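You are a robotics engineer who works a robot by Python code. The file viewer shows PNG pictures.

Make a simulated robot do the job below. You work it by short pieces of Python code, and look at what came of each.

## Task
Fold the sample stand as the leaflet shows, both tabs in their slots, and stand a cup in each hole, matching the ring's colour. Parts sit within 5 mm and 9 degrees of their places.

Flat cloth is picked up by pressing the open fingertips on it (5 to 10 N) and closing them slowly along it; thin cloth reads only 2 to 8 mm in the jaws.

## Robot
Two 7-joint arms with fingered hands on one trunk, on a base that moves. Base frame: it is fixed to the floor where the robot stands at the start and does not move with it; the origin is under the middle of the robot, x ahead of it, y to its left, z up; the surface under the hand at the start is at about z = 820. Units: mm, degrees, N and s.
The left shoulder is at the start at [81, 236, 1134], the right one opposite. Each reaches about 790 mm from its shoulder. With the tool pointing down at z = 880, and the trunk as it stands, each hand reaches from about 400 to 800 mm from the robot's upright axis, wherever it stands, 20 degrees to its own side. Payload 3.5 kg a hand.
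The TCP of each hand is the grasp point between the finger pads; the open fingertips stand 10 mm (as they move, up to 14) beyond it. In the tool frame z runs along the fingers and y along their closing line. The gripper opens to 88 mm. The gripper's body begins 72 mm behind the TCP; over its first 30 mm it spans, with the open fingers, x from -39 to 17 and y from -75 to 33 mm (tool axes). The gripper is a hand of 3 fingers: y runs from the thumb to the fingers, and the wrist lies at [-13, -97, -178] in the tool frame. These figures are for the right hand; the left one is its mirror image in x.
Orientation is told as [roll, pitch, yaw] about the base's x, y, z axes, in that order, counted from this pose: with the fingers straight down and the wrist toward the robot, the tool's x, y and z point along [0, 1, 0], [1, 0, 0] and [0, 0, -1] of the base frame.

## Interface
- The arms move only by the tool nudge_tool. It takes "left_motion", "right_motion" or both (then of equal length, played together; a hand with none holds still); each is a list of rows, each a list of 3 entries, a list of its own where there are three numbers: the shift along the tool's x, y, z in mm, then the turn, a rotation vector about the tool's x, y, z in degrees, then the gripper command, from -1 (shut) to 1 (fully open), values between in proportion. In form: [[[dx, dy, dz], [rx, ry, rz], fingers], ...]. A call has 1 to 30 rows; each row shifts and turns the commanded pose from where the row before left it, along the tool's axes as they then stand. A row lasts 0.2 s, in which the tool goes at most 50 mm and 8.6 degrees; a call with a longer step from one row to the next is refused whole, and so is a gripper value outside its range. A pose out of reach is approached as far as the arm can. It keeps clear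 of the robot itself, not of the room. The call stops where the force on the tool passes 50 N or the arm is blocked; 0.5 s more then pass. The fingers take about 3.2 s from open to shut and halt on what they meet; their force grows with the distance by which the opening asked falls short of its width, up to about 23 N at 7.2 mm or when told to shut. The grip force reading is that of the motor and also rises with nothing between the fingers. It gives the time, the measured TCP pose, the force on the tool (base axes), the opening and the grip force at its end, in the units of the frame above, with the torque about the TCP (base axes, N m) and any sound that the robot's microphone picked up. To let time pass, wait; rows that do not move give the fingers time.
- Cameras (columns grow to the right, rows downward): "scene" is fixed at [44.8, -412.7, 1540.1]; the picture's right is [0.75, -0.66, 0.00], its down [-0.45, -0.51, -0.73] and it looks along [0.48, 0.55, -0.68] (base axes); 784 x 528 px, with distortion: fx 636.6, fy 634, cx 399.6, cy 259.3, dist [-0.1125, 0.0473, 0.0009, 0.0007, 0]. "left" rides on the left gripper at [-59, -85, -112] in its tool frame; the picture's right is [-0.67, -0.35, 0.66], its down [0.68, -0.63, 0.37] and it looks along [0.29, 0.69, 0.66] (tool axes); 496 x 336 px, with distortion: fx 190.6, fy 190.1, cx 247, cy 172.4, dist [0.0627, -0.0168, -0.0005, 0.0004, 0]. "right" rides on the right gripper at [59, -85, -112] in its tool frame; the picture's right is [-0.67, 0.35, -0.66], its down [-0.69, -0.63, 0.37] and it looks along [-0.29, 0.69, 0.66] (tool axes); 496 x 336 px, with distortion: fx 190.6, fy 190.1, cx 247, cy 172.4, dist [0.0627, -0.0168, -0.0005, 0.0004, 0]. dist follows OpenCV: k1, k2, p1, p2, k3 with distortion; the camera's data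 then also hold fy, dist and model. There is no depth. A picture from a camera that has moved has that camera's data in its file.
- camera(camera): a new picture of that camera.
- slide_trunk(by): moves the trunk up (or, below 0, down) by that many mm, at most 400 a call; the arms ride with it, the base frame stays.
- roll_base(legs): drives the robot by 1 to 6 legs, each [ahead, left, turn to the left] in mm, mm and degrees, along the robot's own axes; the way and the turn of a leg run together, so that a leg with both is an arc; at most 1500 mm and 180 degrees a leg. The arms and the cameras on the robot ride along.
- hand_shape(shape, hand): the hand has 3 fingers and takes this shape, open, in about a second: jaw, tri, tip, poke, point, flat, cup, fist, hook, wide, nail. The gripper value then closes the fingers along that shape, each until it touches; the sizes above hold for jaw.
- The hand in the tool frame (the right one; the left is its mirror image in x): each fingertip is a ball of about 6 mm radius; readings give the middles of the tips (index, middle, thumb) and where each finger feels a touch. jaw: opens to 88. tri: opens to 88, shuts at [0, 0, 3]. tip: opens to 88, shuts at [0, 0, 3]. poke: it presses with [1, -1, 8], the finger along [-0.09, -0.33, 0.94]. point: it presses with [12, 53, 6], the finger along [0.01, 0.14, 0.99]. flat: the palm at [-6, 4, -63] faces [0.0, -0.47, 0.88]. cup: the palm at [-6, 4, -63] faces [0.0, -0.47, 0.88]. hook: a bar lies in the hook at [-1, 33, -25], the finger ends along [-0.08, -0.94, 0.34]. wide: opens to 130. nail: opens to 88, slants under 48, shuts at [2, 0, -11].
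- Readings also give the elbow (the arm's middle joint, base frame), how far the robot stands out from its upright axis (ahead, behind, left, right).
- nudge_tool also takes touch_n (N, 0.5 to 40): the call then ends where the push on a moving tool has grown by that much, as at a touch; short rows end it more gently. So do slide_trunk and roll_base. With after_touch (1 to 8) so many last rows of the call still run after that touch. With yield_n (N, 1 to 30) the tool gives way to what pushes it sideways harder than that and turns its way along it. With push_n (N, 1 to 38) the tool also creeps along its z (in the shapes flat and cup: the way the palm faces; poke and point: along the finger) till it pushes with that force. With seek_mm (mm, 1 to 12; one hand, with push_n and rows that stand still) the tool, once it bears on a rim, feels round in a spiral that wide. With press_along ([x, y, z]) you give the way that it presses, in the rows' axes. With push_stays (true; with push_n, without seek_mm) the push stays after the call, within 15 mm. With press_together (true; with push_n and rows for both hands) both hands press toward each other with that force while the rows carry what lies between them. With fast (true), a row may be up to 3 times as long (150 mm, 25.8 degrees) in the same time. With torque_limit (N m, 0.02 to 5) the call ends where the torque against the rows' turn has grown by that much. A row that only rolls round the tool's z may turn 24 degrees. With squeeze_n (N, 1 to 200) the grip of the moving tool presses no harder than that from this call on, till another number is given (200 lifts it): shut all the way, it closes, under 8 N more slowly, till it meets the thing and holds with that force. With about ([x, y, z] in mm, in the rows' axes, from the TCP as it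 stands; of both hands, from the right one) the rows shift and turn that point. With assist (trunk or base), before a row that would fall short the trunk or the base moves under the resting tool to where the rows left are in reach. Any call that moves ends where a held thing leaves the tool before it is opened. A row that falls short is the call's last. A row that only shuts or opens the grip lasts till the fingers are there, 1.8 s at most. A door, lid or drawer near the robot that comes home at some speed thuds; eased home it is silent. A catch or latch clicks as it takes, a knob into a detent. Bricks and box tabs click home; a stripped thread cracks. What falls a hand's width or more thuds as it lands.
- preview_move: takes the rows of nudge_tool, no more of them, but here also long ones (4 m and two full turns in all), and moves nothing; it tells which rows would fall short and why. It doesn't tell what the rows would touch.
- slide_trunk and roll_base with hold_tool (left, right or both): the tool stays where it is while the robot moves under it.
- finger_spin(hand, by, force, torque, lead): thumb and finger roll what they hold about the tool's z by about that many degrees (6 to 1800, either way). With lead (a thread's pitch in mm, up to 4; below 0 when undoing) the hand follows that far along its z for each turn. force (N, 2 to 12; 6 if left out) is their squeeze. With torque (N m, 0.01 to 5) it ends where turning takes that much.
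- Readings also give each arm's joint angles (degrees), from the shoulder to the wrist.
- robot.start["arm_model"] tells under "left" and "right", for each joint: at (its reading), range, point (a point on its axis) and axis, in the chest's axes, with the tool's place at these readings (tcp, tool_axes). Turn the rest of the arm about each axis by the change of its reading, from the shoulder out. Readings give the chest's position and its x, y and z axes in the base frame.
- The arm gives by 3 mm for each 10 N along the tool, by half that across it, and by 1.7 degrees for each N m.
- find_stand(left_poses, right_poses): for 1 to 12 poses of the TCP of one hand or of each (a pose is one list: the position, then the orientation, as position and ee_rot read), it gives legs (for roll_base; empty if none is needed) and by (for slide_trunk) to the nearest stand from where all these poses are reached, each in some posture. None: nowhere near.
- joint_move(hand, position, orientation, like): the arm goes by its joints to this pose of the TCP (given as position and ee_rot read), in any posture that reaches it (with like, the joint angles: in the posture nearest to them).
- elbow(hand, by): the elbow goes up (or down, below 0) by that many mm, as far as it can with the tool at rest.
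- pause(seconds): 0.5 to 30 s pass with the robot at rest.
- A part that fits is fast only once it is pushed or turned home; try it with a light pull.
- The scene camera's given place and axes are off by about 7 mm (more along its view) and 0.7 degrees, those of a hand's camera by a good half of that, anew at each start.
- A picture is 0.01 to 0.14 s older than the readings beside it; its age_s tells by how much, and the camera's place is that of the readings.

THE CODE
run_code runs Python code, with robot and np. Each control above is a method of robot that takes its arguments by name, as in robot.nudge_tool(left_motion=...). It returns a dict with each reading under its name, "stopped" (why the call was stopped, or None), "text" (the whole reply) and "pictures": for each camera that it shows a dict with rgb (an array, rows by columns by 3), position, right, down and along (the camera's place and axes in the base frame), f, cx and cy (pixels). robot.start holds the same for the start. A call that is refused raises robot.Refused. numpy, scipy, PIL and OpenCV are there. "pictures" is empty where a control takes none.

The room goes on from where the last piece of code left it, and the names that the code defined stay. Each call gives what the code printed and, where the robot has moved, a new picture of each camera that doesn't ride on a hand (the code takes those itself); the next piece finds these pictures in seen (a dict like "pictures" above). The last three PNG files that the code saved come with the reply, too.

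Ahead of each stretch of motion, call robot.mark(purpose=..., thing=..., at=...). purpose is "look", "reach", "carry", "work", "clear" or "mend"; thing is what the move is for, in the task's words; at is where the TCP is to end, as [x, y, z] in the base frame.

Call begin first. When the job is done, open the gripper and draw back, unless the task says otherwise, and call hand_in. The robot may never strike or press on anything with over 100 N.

Request:
begin()

```text
The code runs in /workdir/runs/start0.
t: 0.0
left_position: [492.9, 266.6, 1107.0]
left_ee_rot: [0.0, 0.1, 0.0]
left_force: [-0.2, 0.2, -0.5]
left_ft_torque: [0.01, 0.0, -0.02]
left_width: 87.8
left_gripper_force: 0.0
left_shape: jaw
left_fingertips: [[-5.4, 49.4, 2.2], [9.3, 50.3, 2.7], [-0.4, -49.8, 0.4]]
left_joint angles: [77.4, 82.4, -35.8, 118.4, 112.9, -108.3, 88.5]
left_elbow: [233.5, 492.1, 1179.8]
right_position: [545.6, -162.8, 1110.3]
right_ee_rot: [0.0, 0.1, 0.0]
right_force: [0.1, 0.9, 0.7]
right_ft_torque: [-0.02, -0.01, 0.0]
right_width: 87.6
right_gripper_force: 0.0
right_shape: jaw
right_fingertips: [[5.2, 49.2, 2.3], [-9.3, 50.4, 3.0], [0.1, -50.8, 1.6]]
right_joint angles: [113.4, 69.4, -78.9, 107.2, -126.9, 91.8, -141.6]
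right_elbow: [290.6, -415.9, 1260.7]
trunk travel left (down, up): [-205.0, 249.0]
robot x, y, heading: [0.5, 2.5, 0.1]
stands out: [609.0, 230.0, 562.0, 484.0]
chest position: [22.2, 0.4, 1127.5]
chest axes: [[0.9859, -0.0001, -0.1672], [0.0, 1.0, -0.0004], [0.1672, 0.0004, 0.9859]]
at 0 s; pictures: scene
```

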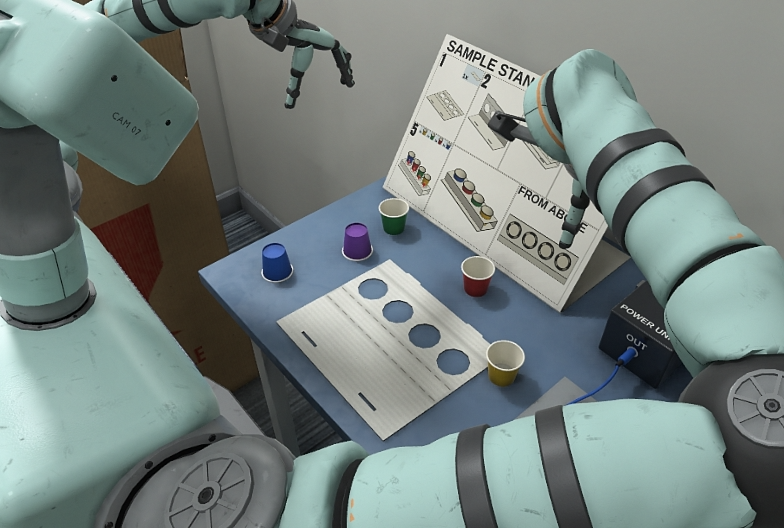

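```python
from PIL import Image
import cv2, json
def save(p, name, scale=2, crop=None):
    im = p['rgb']
    if crop: im = im[crop[1]:crop[3], crop[0]:crop[2]]
    im = cv2.resize(np.ascontiguousarray(im), None, fx=scale, fy=scale, interpolation=cv2.INTER_CUBIC)
    Image.fromarray(im).save(name)
P={}
for c in ['scene','left','right']:
    r=robot.camera(camera=c)
    P[c]=r['pictures'][c]
    print({k:v for k,v in P[c].items() if k!='rgb'})
    save(P[c], c+'.png', 2)
print(robot.start.keys())
print(robot.start['arm_model'])
```

```text
{'position': array([  44.8, -412.7, 1540.1]), 'right': array([ 0.7514, -0.6598,  0.    ]), 'down': array([-0.4493, -0.5116, -0.7324]), 'along': array([ 0.4833,  0.5503, -0.6809]), 'f': 636.6, 'cx': 399.6, 'cy': 259.3, 'fy': 634.0, 'dist': array([-0.1125,  0.0473,  0.0009,  0.0007,  0.    ]), 'model': 'radial', 'age_s': 0.077}
{'position': array([ 408.7,  207.9, 1219.3]), 'right': array([-0.3501, -0.67  , -0.6546]), 'down': array([-0.6315,  0.685 , -0.3633]), 'along': array([ 0.6918,  0.2862, -0.663 ]), 'f': 190.6, 'cx': 247.0, 'cy': 172.4, 'fy': 190.1, 'dist': array([ 0.0627, -0.0168, -0.0005,  0.0004,  0.    ]), 'model': 'radial', 'age_s': 0.104}
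{'position': array([ 460.9, -103. , 1221.4]), 'right': array([ 0.3498, -0.6703,  0.6545]), 'down': array([-0.6296, -0.6855, -0.3656]), 'along': array([ 0.6936, -0.2842, -0.6619]), 'f': 190.6, 'cx': 247.0, 'cy': 172.4, 'fy': 190.1, 'dist': array([ 0.0627, -0.0168, -0.0005,  0.0004,  0.    ]), 'model': 'radial', 'age_s': 0.106}
dict_keys(['stopped', 'text', 't', 'left_position', 'left_ee_rot', 'left_force', 'left_ft_torque', 'left_width', 'left_gripper_force', 'left_shape', 'left_fingertips', 'left_joint angles', 'left_elbow', 'right_position', 'right_ee_rot', 'right_force', 'right_ft_torque', 'right_width', 'right_gripper_force', 'right_shape', 'right_fingertips', 'right_joint angles', 'right_elbow', 'trunk travel left (down, up)', 'robot x, y, heading', 'stands out', 'chest position', 'chest axes', 'pictures', 'arm_model'])
{'left': {'at': [77.43, 82.43, -35.81, 118.37, 112.91, -108.28, 88.52], 'range': [[-66.0, 170.0], [-23.0, 147.0], [-147.0, 147.0], [2.0, 144.0], [-164.0, 164.0], [-164.0, 164.0], [-172.0, 172.0]], 'point': [[36.0, 172.5, 0.8], [55.4, 235.3, 15.8], [92.3, 316.1, 32.3], [198.3, 492.1, 87.5], [256.3, 435.1, 138.4], [337.1, 278.2, 219.9], [377.2, 278.3, 182.2]], 'axis': [[0.0011, -0.9552, -0.2959], [0.2146, -0.2888, 0.933], [-0.4081, -0.8944, -0.183], [0.5941, -0.108, -0.7971], [-0.416, 0.8069, -0.4194], [-0.9575, -0.0232, -0.2877], [-0.7283, -0.0007, 0.6853]], 'slides': [False, False, False, False, False, False, False], 'tcp': [462.7, 265.7, 61.1], 'tool_axes': [[-0.0008, 1.0, 0.0001], [0.9856, 0.0008, 0.1692], [0.1692, 0.0002, -0.9856]]}, 'right': {'at': [113.41, 69.4, -78.88, 107.21, -126.85, 91.79, -141.56], 'range': [[-66.0, 170.0], [-23.0, 147.0], [-147.0, 147.0], [2.0, 144.0], [-164.0, 164.0], [-164.0, 164.0], [-172.0, 172.0]], 'point': [[36.0, -173.5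, 0.7], [54.2, -232.7, 27.3], [104.9, -294.4, 69.5], [241.4, -417.7, 176.5], [302.5, -349.2, 204.3], [388.0, -176.6, 230.9], [428.0, -176.6, 193.2]], 'axis': [[-0.0009, -0.9555, 0.2951], [0.4003, -0.2708, -0.8755], [0.5608, -0.6832, 0.4677], [-0.5325, 0.135, 0.8356], [0.4396, 0.8877, 0.1368], [-0.0047, 0.6789, -0.7342], [0.7281, 0.0005, -0.6855]], 'slides': [False, False, False, False, False, False, False], 'tcp': [513.5, -163.8, 72.0], 'tool_axes': [[0.0002, 1.0, 0.0009], [0.9856, -0.0004, 0.1689], [0.1689, 0.0009, -0.9856]]}}
at 0 s; pictures: scene.png, left.png, right.png
```

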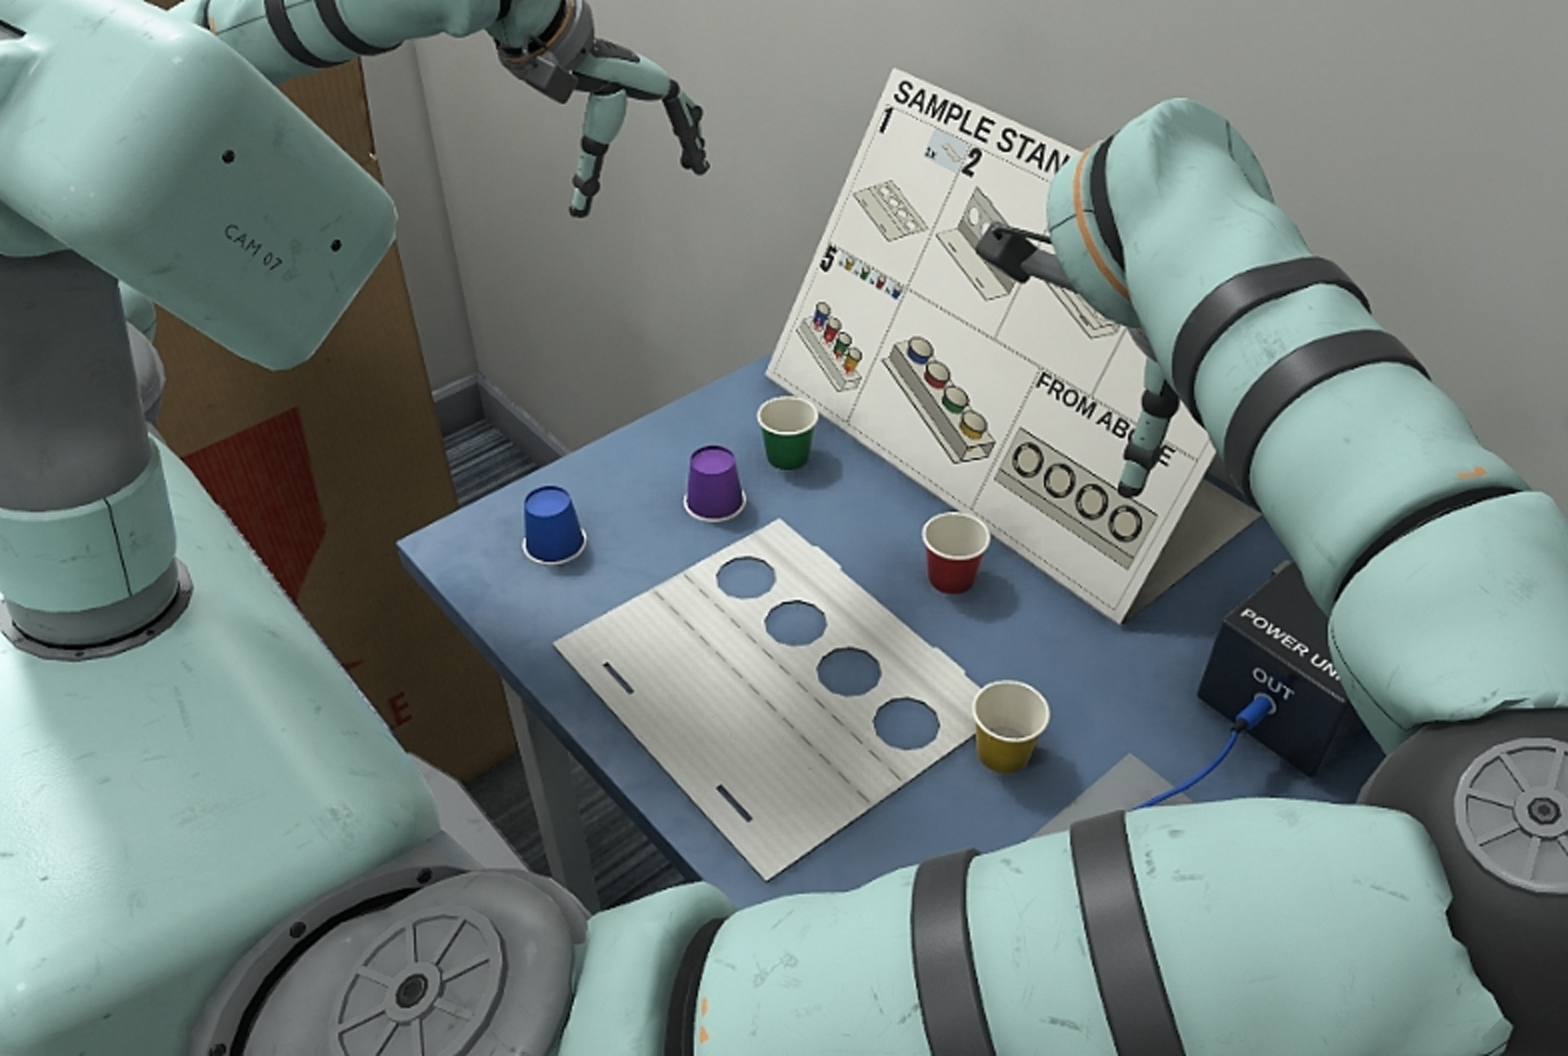

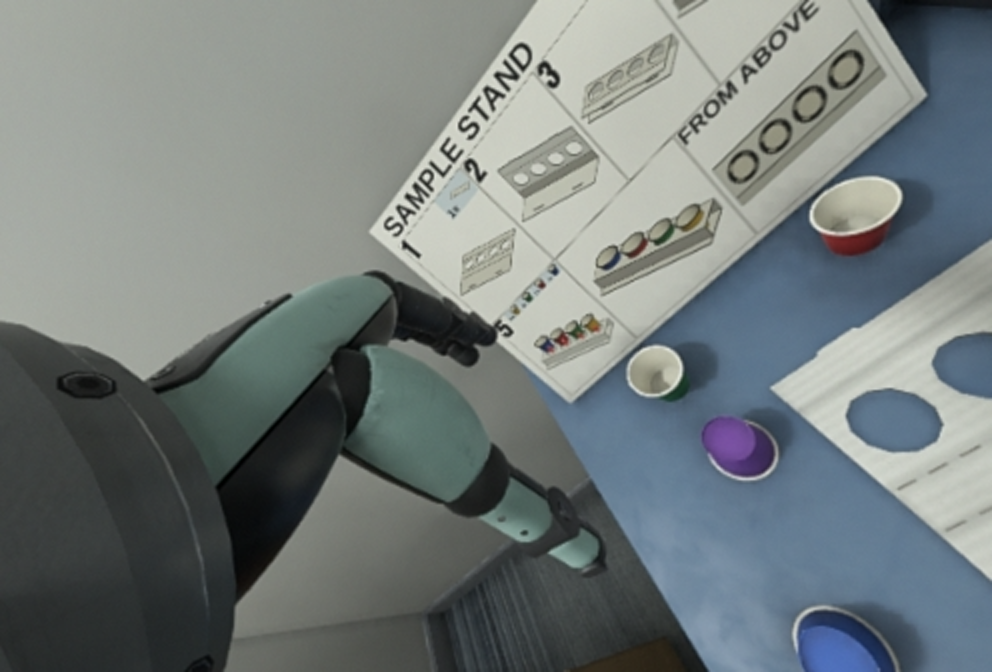

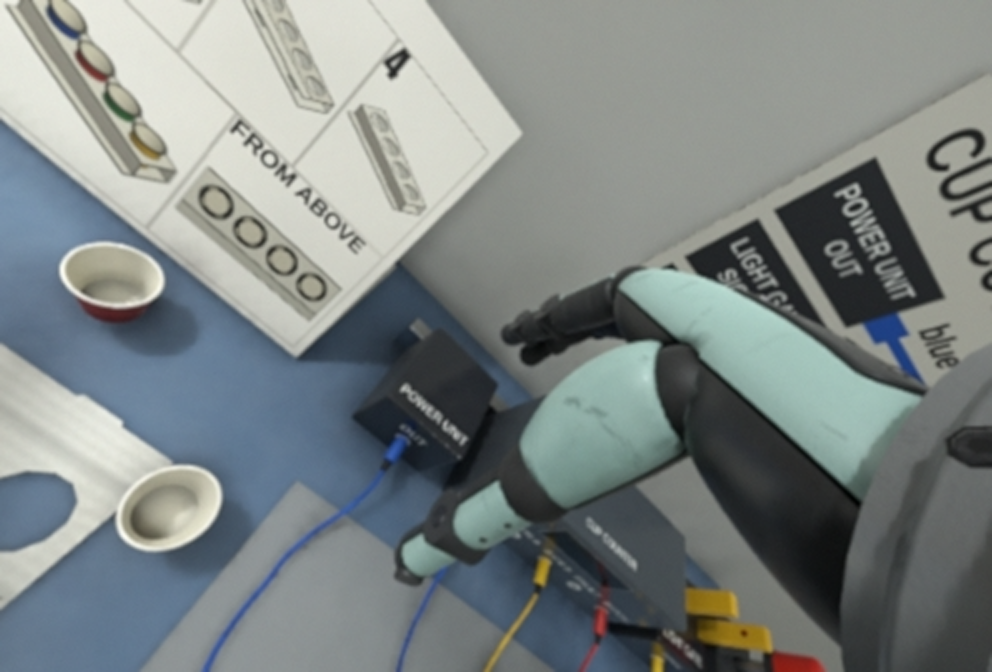

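```python
def K(p): return np.array([[p['f'],0,p['cx']],[0,p.get('fy',p['f']),p['cy']],[0,0,1.]])
def Rm(p): return np.array([p['right'],p['down'],p['along']])
def ray(p,u,v):
    x=cv2.undistortPointsIter(np.array([[[u,v]]],float),K(p),np.array(p['dist']),None,None,(3,100,1e-9))[0,0]
    d=Rm(p).T@np.array([x[0],x[1],1]); return d/np.linalg.norm(d)
def hit(p,u,v,z):
    d=ray(p,u,v); o=np.array(p['position']); return o+d*(z-o[2])/d[2]
def proj(p,X):
    X=np.asarray(X,float).reshape(-1,3)
    c=(X-p['position'])@Rm(p).T
    x=c[:,0]/c[:,2]; y=c[:,1]/c[:,2]
    k1,k2,p1,p2,k3=p['dist']; r2=x*x+y*y
    s=1+k1*r2+k2*r2*r2+k3*r2**3
    xd=x*s+2*p1*x*y+p2*(r2+2*x*x); yd=y*s+p1*(r2+2*y*y)+2*p2*x*y
    uv=np.stack([p['f']*xd+p['cx'],p['fy']*yd+p['cy']],1)
    uv[(c[:,2]<1)|(r2>3.5)]=-1000
    return uv
def tri(obs):
    A=np.zeros((3,3));b=np.zeros(3)
    for p,u,v in obs:
        d=ray(p,u,v);M=np.eye(3)-np.outer(d,d);A+=M;b+=M@p['position']
    X=np.linalg.solve(A,b)
    return X,[np.round(proj(p,X)[0]-[u,v],1) for p,u,v in obs]
def rect(p,o,ex,ey,w,h,s):
    I,J=np.meshgrid(np.arange(int(w*s))/s,np.arange(int(h*s))/s)
    X=np.array(o)+I[...,None]*np.array(ex)+J[...,None]*np.array(ey)
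    uv=proj(p,X).reshape(I.shape+(2,)).astype(np.float32)
    return cv2.remap(np.ascontiguousarray(p['rgb']),uv[...,0],uv[...,1],cv2.INTER_CUBIC)
def avg(c,n=6):
    ps=[robot.camera(camera=c)['pictures'][c] for i in range(n)]
    p=dict(ps[-1]); p['rgb']=np.mean([q['rgb'] for q in ps],0).round().astype(np.uint8); return p
for c in P: P[c]=avg(c,6)
S,L,R=P['scene'],P['left'],P['right']
TL=tri([(S,894/2,68/2),(L,370/2,232/2)]);BL=tri([(S,766/2,374/2),(L,571/2,403/2)]);BR=tri([(S,1121/2,624/2),(L,928/2,97/2),(R,296/2,356/2)])
print(TL,BL,BR)
print(tri([(S,780/2,518/2),(L,771/2,388/2)]))
ex=BR[0]-BL[0];w=np.linalg.norm(ex);ex/=w;ey=BL[0]-TL[0];h=np.linalg.norm(ey);ey/=h
print(w,h)
for c in P: Image.fromarray(rect(P[c],TL[0],ex,ey,w,h,3.5)).save('leaf_'+c+'.png')
LEAF=(TL[0],ex,ey,w,h)
```

```text
(array([ 806.25995865,  329.80372838, 1084.2452536 ]), [array([0.1, 2.3]), array([-1.9, -0.7])]) (array([646.63505949, 322.12376238, 838.6127939 ]), [array([-1.1,  0.8]), array([-0.5, -1. ])]) (array([653.78661196, -87.31505949, 827.2408772 ]), [array([-0.8,  1.2]), array([-1.4, -1.3]), array([-0.6,  0.3])])
(array([534.39157989, 170.40137948, 832.2563564 ]), [array([-0.7,  0.4]), array([-0.4, -0.8])])
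409.6591437402913 293.0433339490778
at 0 s; pictures: leaf_scene.png, leaf_left.png, leaf_right.png
```

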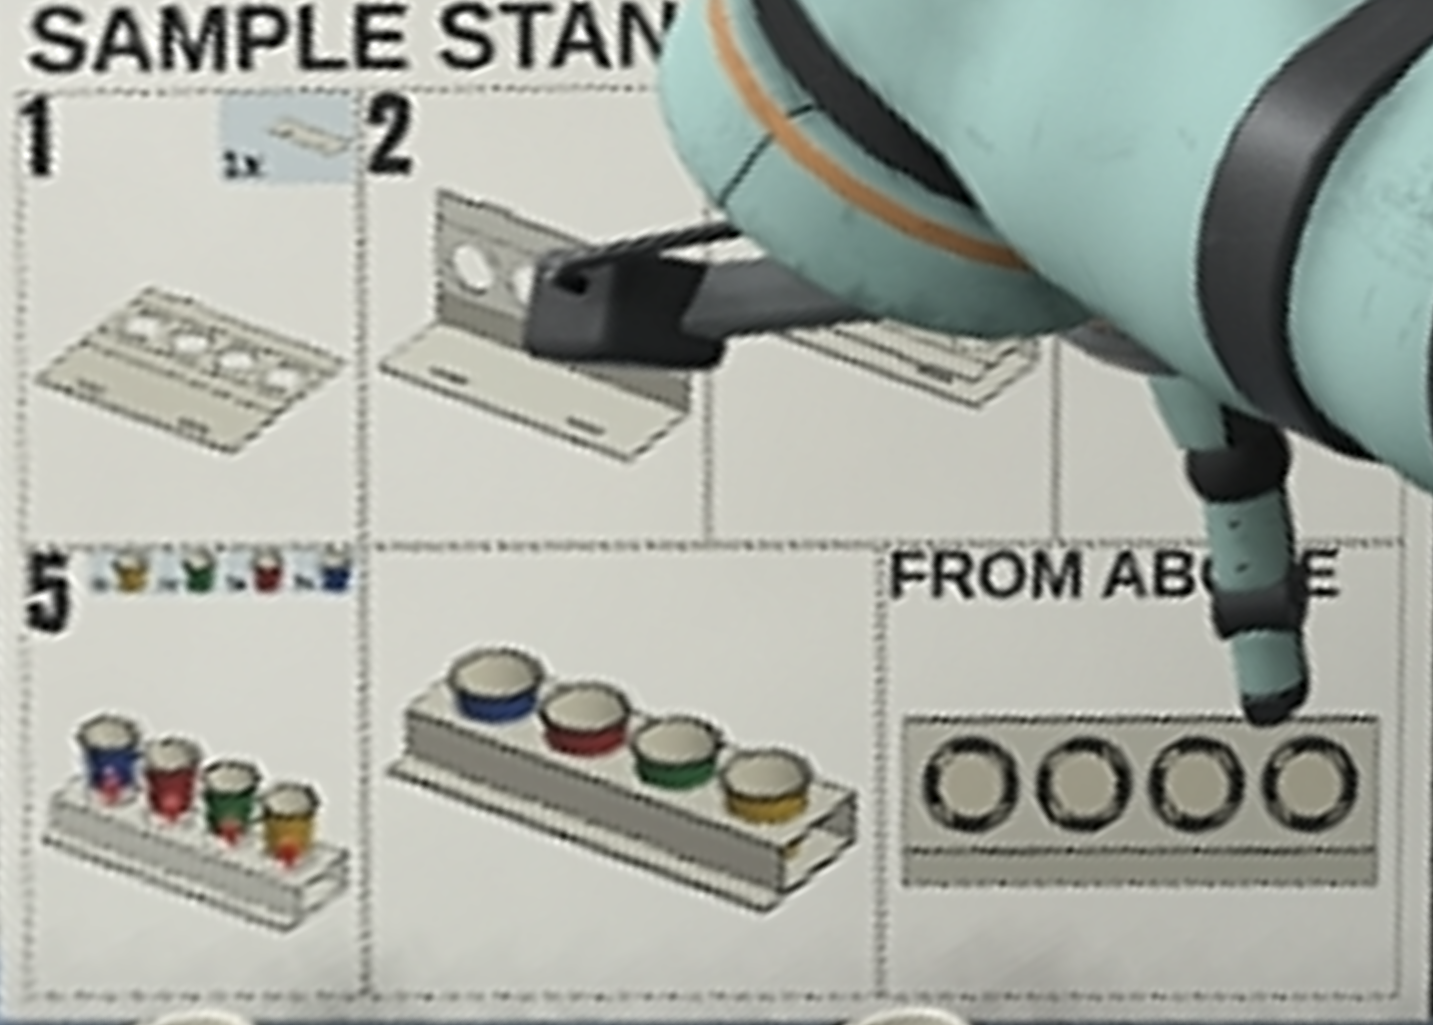

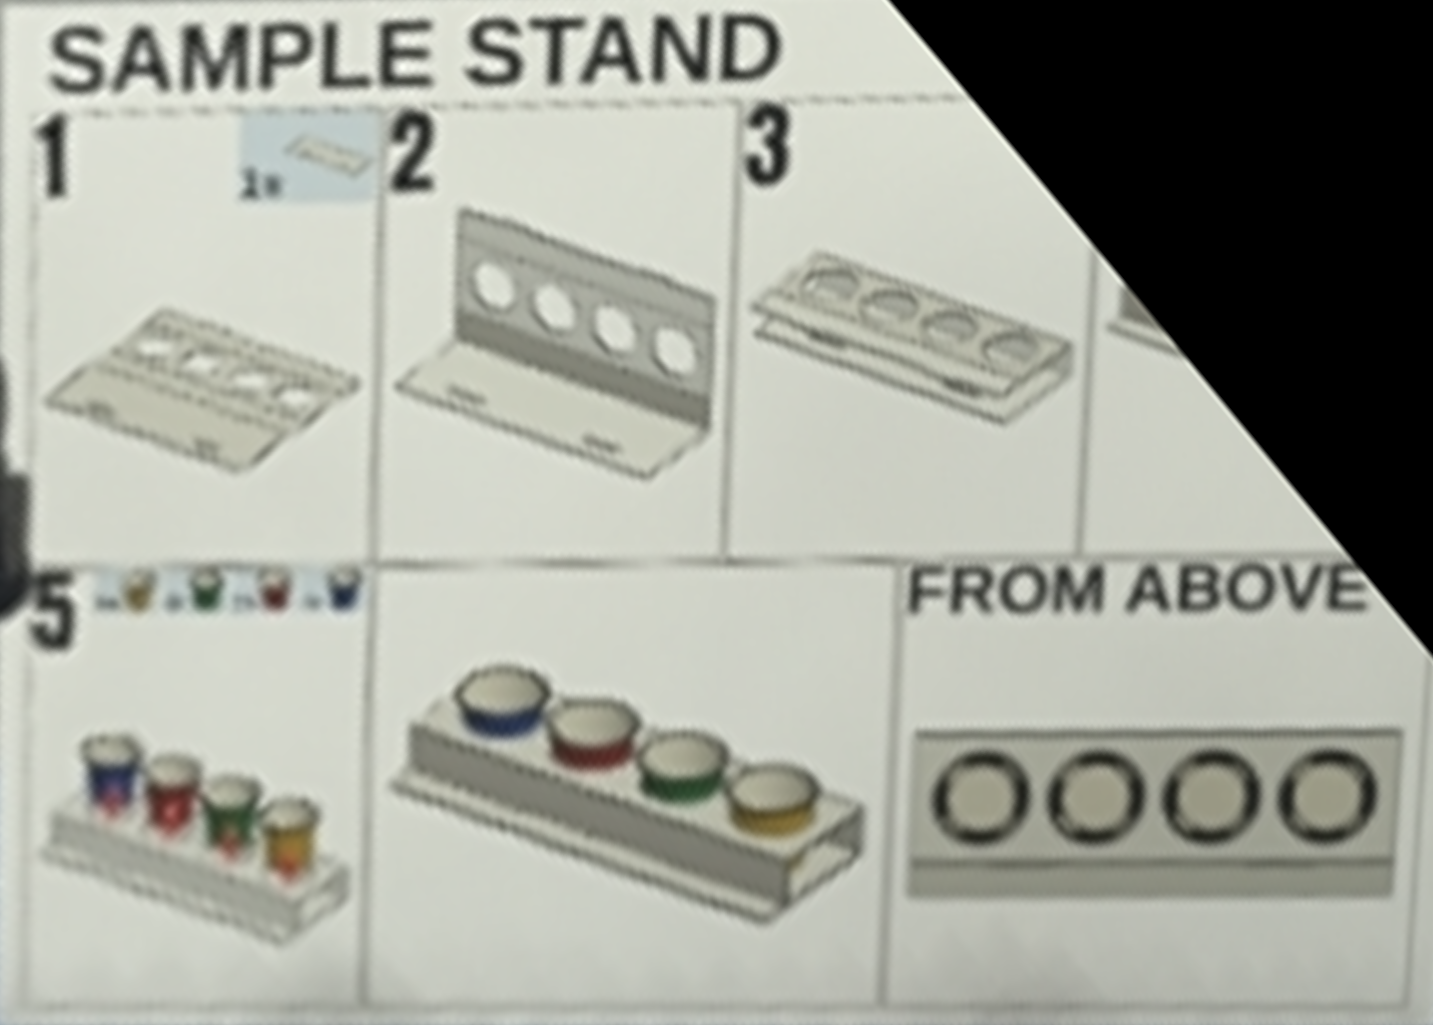

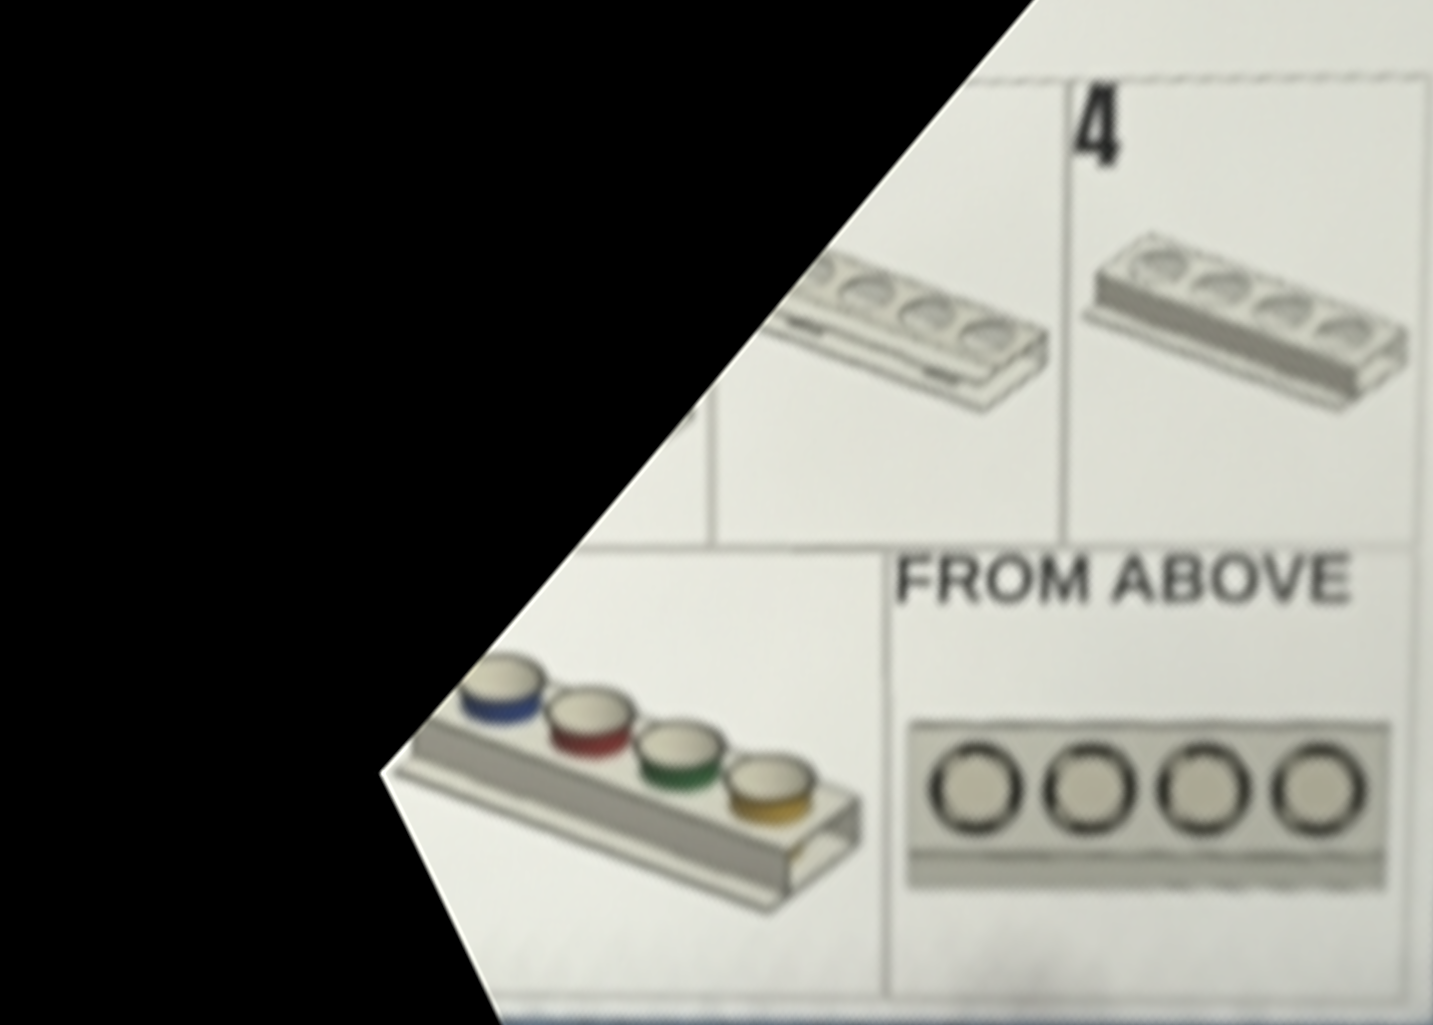

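```python
def top(p,z,x0=680,y0=380,w=620,h=440,s=2.4,grid=50):
    im=rect(p,[x0,y0,z],[0,-1,0],[-1,0,0],w,h,s).copy()
    for x in range(int(np.ceil((x0-h)/grid)*grid),int(x0)+1,grid):
        j=int((x0-x)*s); cv2.line(im,(0,j),(14,j),(255,0,0),1); cv2.putText(im,str(x),(16,j+4),0,0.45,(255,0,0),1)
        for y in range(int(np.ceil((y0-w)/grid)*grid),int(y0)+1,grid):
            i=int((y0-y)*s); cv2.drawMarker(im,(i,j),(255,0,0),0,7,1)
    for y in range(int(np.ceil((y0-w)/grid)*grid),int(y0)+1,grid):
        i=int((y0-y)*s); cv2.putText(im,str(y),(i-12,14),0,0.45,(255,0,0),1)
    return im
Image.fromarray(top(S,822)).save('a.png')
Image.fromarray(top(L,822)).save('b.png')
save(S,'c.png',5,(255,235,545,455))
```

```text
at 0 s; pictures: a.png, b.png, c.png
```

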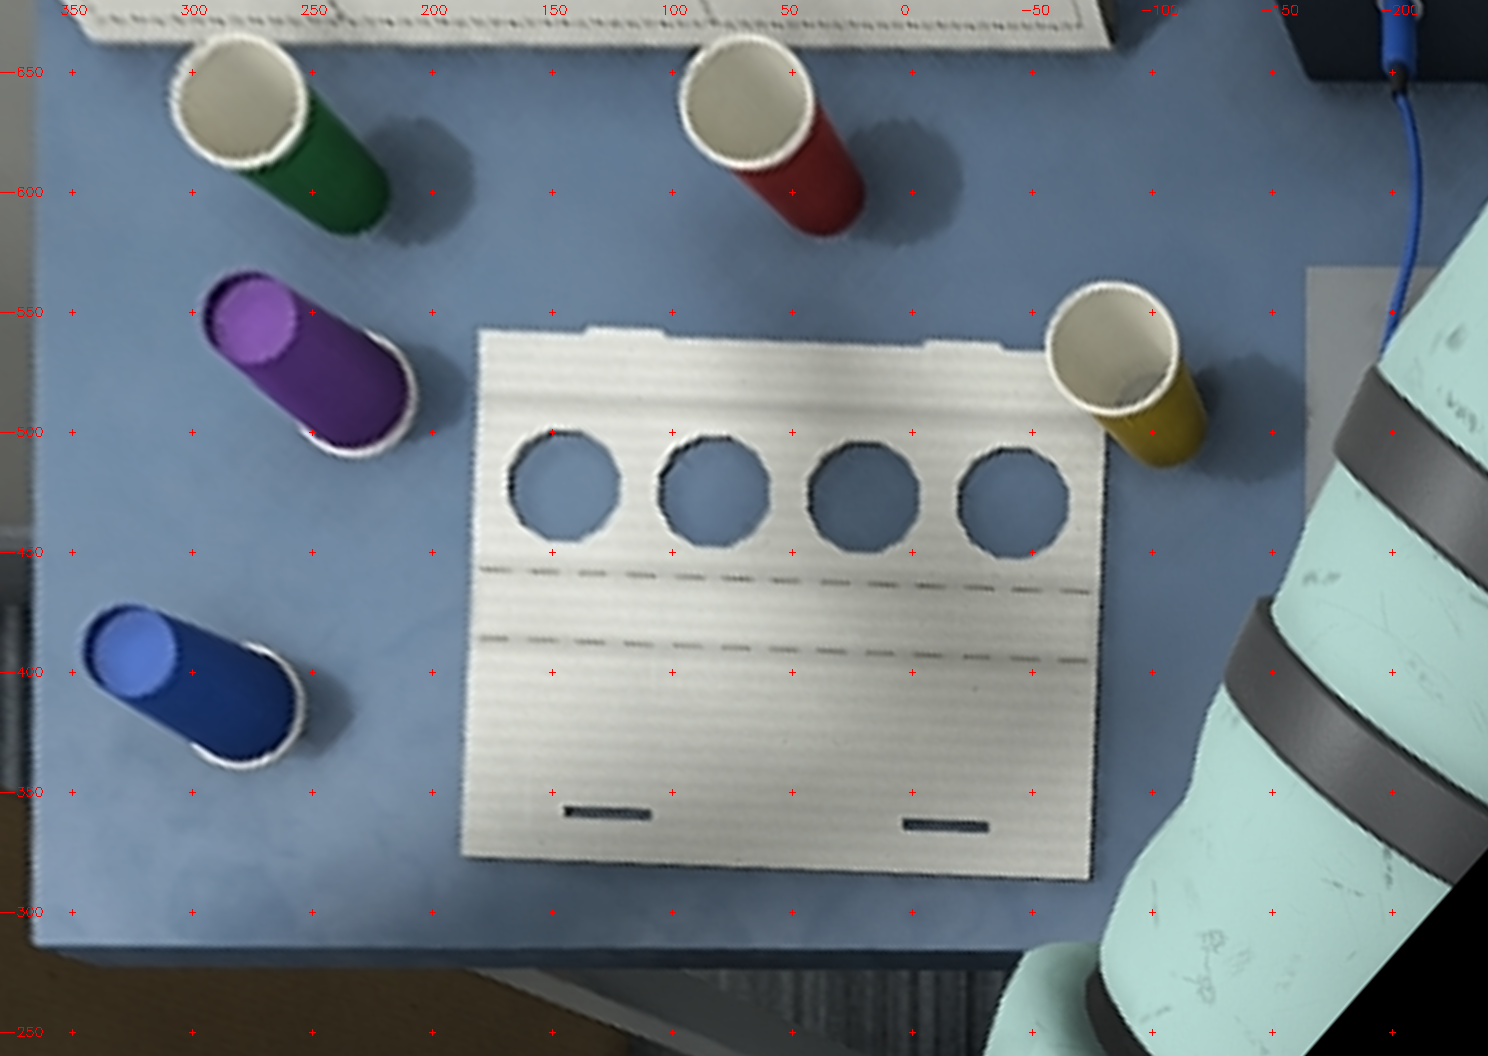

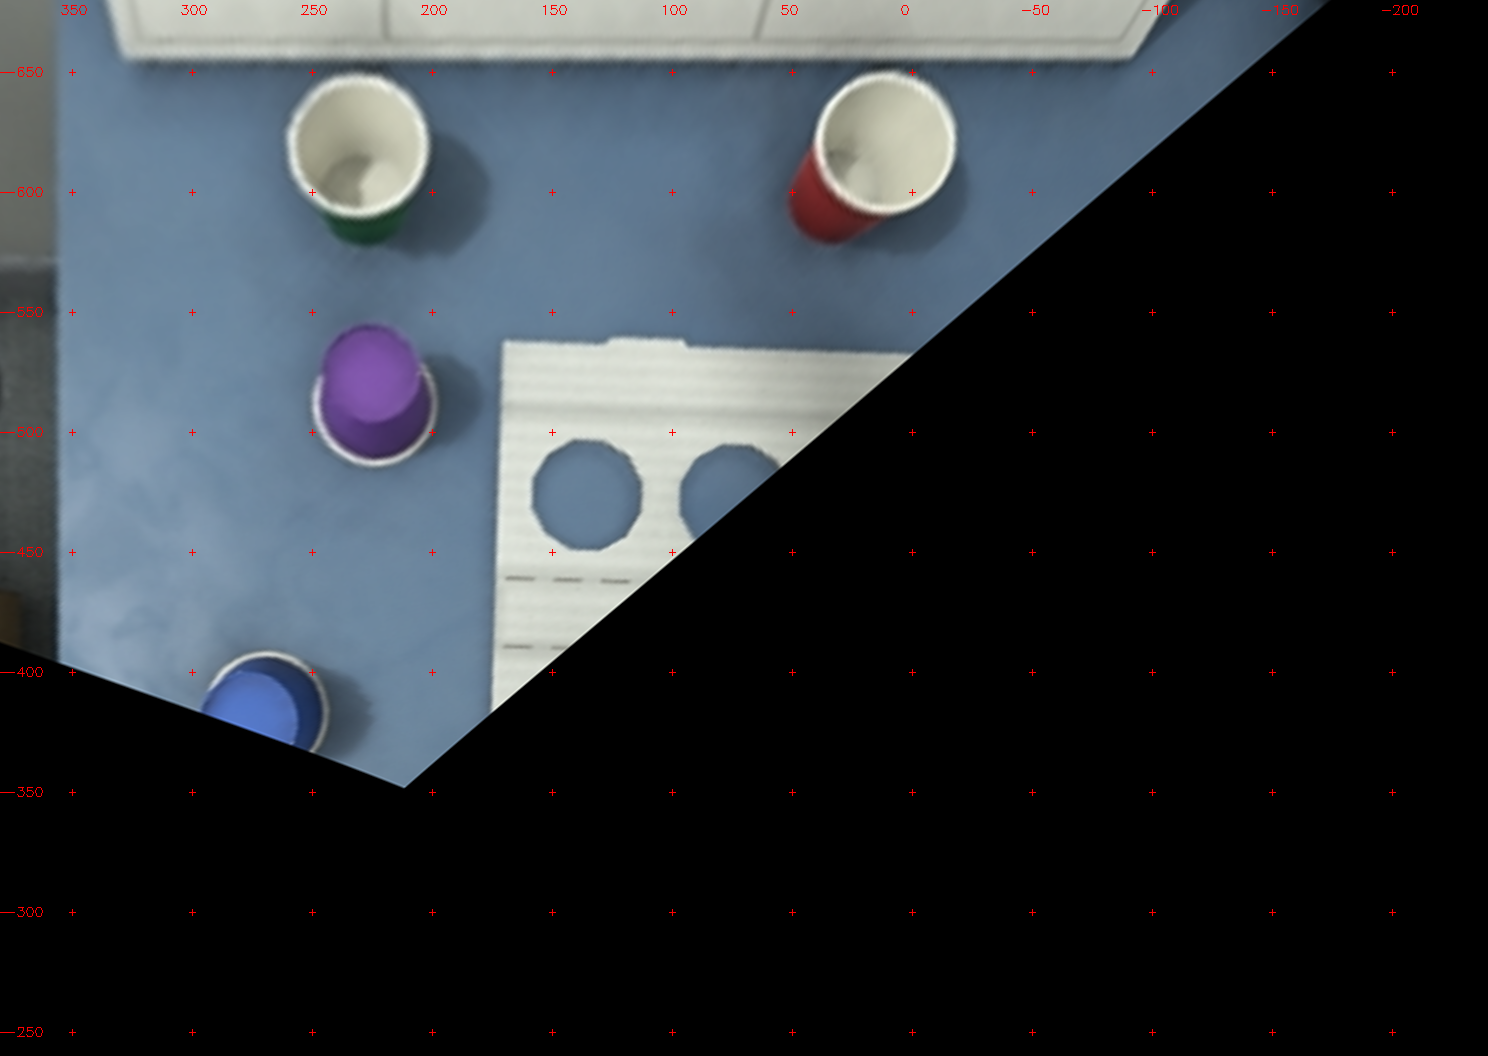

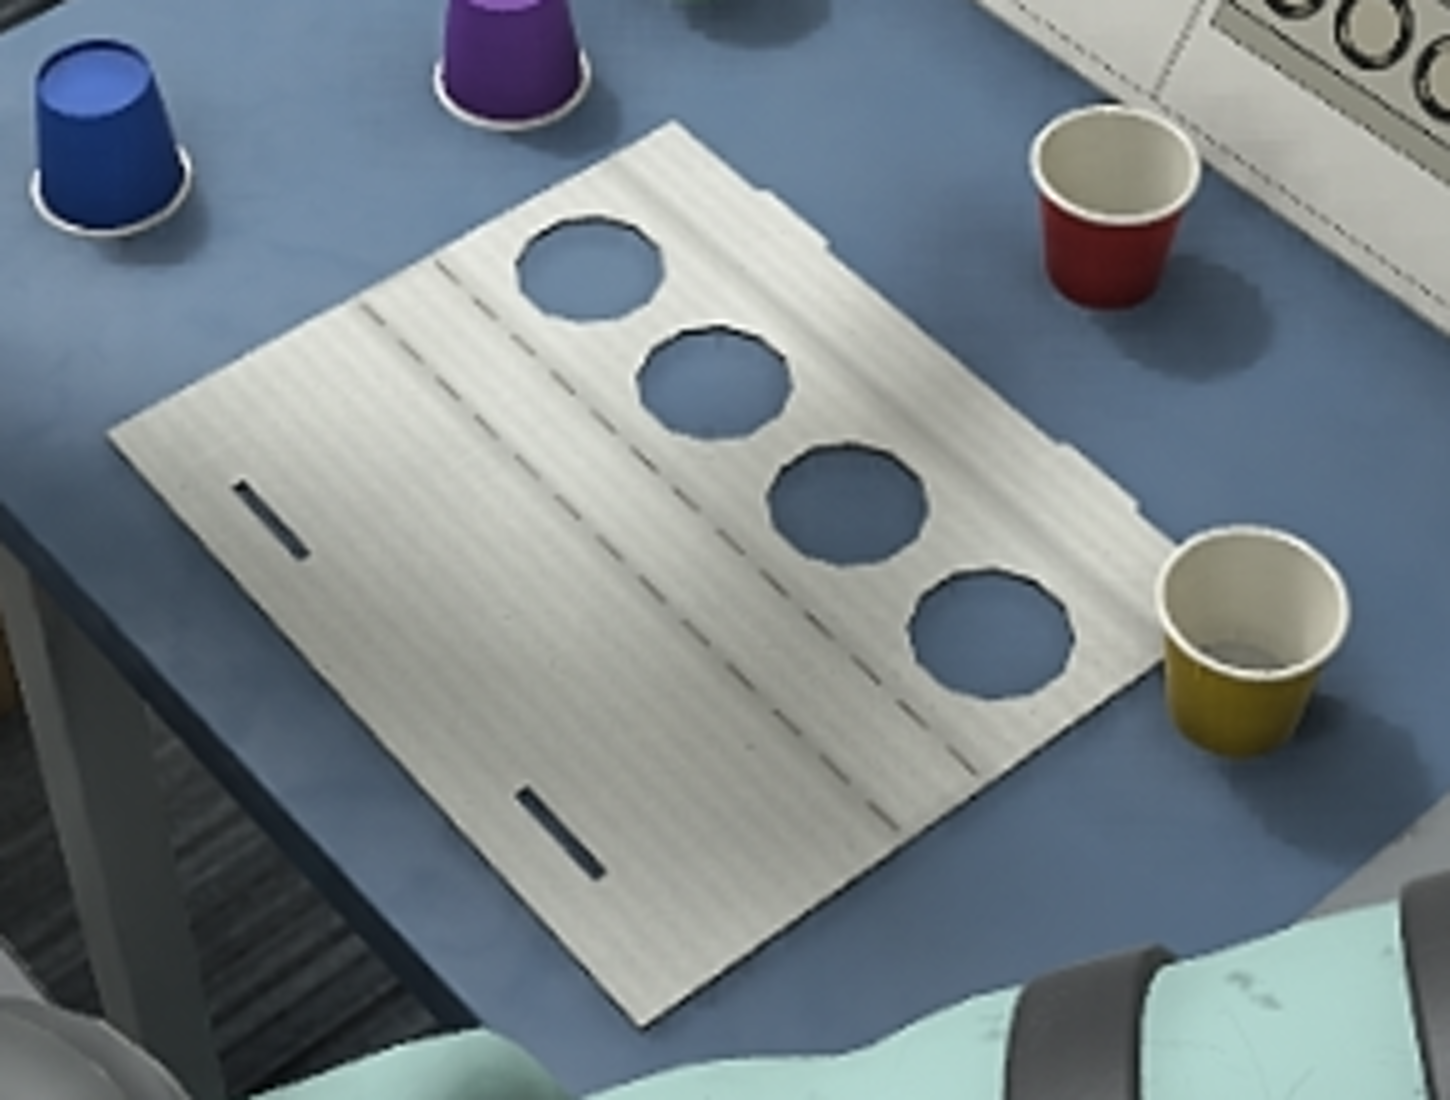

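```python
from scipy.spatial.transform import Rotation as Ro, Slerp
from scipy.optimize import least_squares
R0=np.array([[0,1,0],[1,0,0],[0,0,-1.]]).T
def e2R(e): return Ro.from_euler('xyz',e,degrees=True).as_matrix()@R0
def R2e(Rr): return Ro.from_matrix(Rr@R0.T).as_euler('xyz',degrees=True)
def rot(ax,deg):
    ax=np.array(ax,float); return Ro.from_rotvec(ax/np.linalg.norm(ax)*np.radians(deg)).as_matrix()
def Ryz(y,z):
    z=np.array(z,float);z/=np.linalg.norm(z);y=np.array(y,float);y-=z*(y@z);y/=np.linalg.norm(y);return np.array([np.cross(y,z),y,z]).T
AM=robot.start['arm_model']
ST=robot.start
def fk(h,q,st=None,shift=(0,0,0)):
    st=st or ST
    m=AM[h];Rr=np.eye(3);t=np.zeros(3);pts=[]
    for i in range(7):
        p=np.array(m['point'][i]);pts.append(Rr@p+t)
        Ri=rot(m['axis'][i],q[i]-m['at'][i]);t=t+Rr@(p-Ri@p);Rr=Rr@Ri
    C=np.array(st['chest axes']).T;c=np.array(st['chest position'])+shift
    return C@(Rr@np.array(m['tcp'])+t)+c, C@Rr@np.array(m['tool_axes']).T, np.array(pts)@C.T+c
for h in ['left','right']:
    p,Rr,pts=fk(h,ST[h+'_joint angles']);print(p,R2e(Rr));print(pts.round(0)); print(((pts-p)@Rr).round(0)[-2:])
def pose(p,Rr): return [float(v) for v in list(p)+list(R2e(Rr))]
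def sideB(th,tilt=20):
    R270=Ryz([1,0,0],[0,np.cos(np.radians(tilt)),-np.sin(np.radians(tilt))])
    return rot([0,-1,0],th-270)@R270
rp=[pose([535,30,825],e2R([0,0,0])),pose([410,30,940],e2R([0,0,0])),pose([405,-70,935],sideB(90)),pose([340,-70,900],sideB(180)),pose([333,-70,838],sideB(270))]
lp=[pose([328,150,830],e2R([0,-30,-45]))]
print(robot.find_stand(left_poses=lp,right_poses=rp)['text'])
for q in rp: print(np.round(q),robot.find_stand(right_poses=[q])['text'])
for q in [pose([328,150,830],e2R([0,-30,-45])),pose([328,150,830],e2R([0,0,-90])),pose([328,150,830],e2R([0,0,0])),pose([328,150,830],e2R([0,-30,0])),pose([380,140,865],e2R([0,0,0])),pose([598,230,865],e2R([0,0,0]))]: print(np.round(q),robot.find_stand(left_poses=[q])['text'])
Image.fromarray(top(R,822,x0=750,y0=120,w=620,h=440)).save('a.png')
```

```text
[ 488.50670776  265.93519239 1110.01538285] [ 0.02546935 -0.09833965 -0.01139799]
[[  58.  173. 1122.]
 [  79.  236. 1134.]
 [ 119.  316. 1144.]
 [ 232.  492. 1180.]
 [ 298.  435. 1221.]
 [ 391.  278. 1288.]
 [ 425.  279. 1244.]]
[[  13.  -97. -178.]
 [  13.  -64. -134.]]
[ 540.65364902 -163.65629339 1112.56374973] [-0.03044799 -0.11465956 -0.01999668]
[[  58. -173. 1122.]
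 [  80. -232. 1145.]
 [ 137. -294. 1179.]
 [ 290. -417. 1261.]
 [ 355. -349. 1278.]
 [ 443. -176. 1290.]
 [ 477. -176. 1246.]]
[[ -13.  -97. -178.]
 [ -13.  -64. -134.]]
code4:27: UserWarning: Gimbal lock detected. Setting third angle to zero since it is not possible to uniquely determine all angles.
  rp=[pose([535,30,825],e2R([0,0,0])),pose([410,30,940],e2R([0,0,0])),pose([405,-70,935],sideB(90)),pose([340,-70,900],sideB(180)),pose([333,-70,838],sideB(270))]
legs: []
by: 0.0
[535.  30. 825.   0.   0.   0.] legs: []
by: 0.0
[410.  30. 940.   0.   0.   0.] legs: []
by: 0.0
[ 405.  -70.  935. -110.    0. -180.] legs: []
by: -100.0
[340. -70. 900.  70.  90.   0.] legs: []
by: 0.0
[333. -70. 838.  70.   0.   0.] legs: []
by: 0.0
[328. 150. 830.   0. -30. -45.] legs: []
by: 0.0
[328. 150. 830.   0.   0. -90.] legs: []
by: 0.0
[328. 150. 830.   0.   0.   0.] legs: []
by: 100.0
[328. 150. 830.   0. -30.   0.] legs: []
by: 100.0
[380. 140. 865.   0.   0.   0.] legs: []
by: 0.0
[598. 230. 865.   0.   0.   0.] legs: []
by: 0.0
at 0 s; pictures: scene, a.png
```

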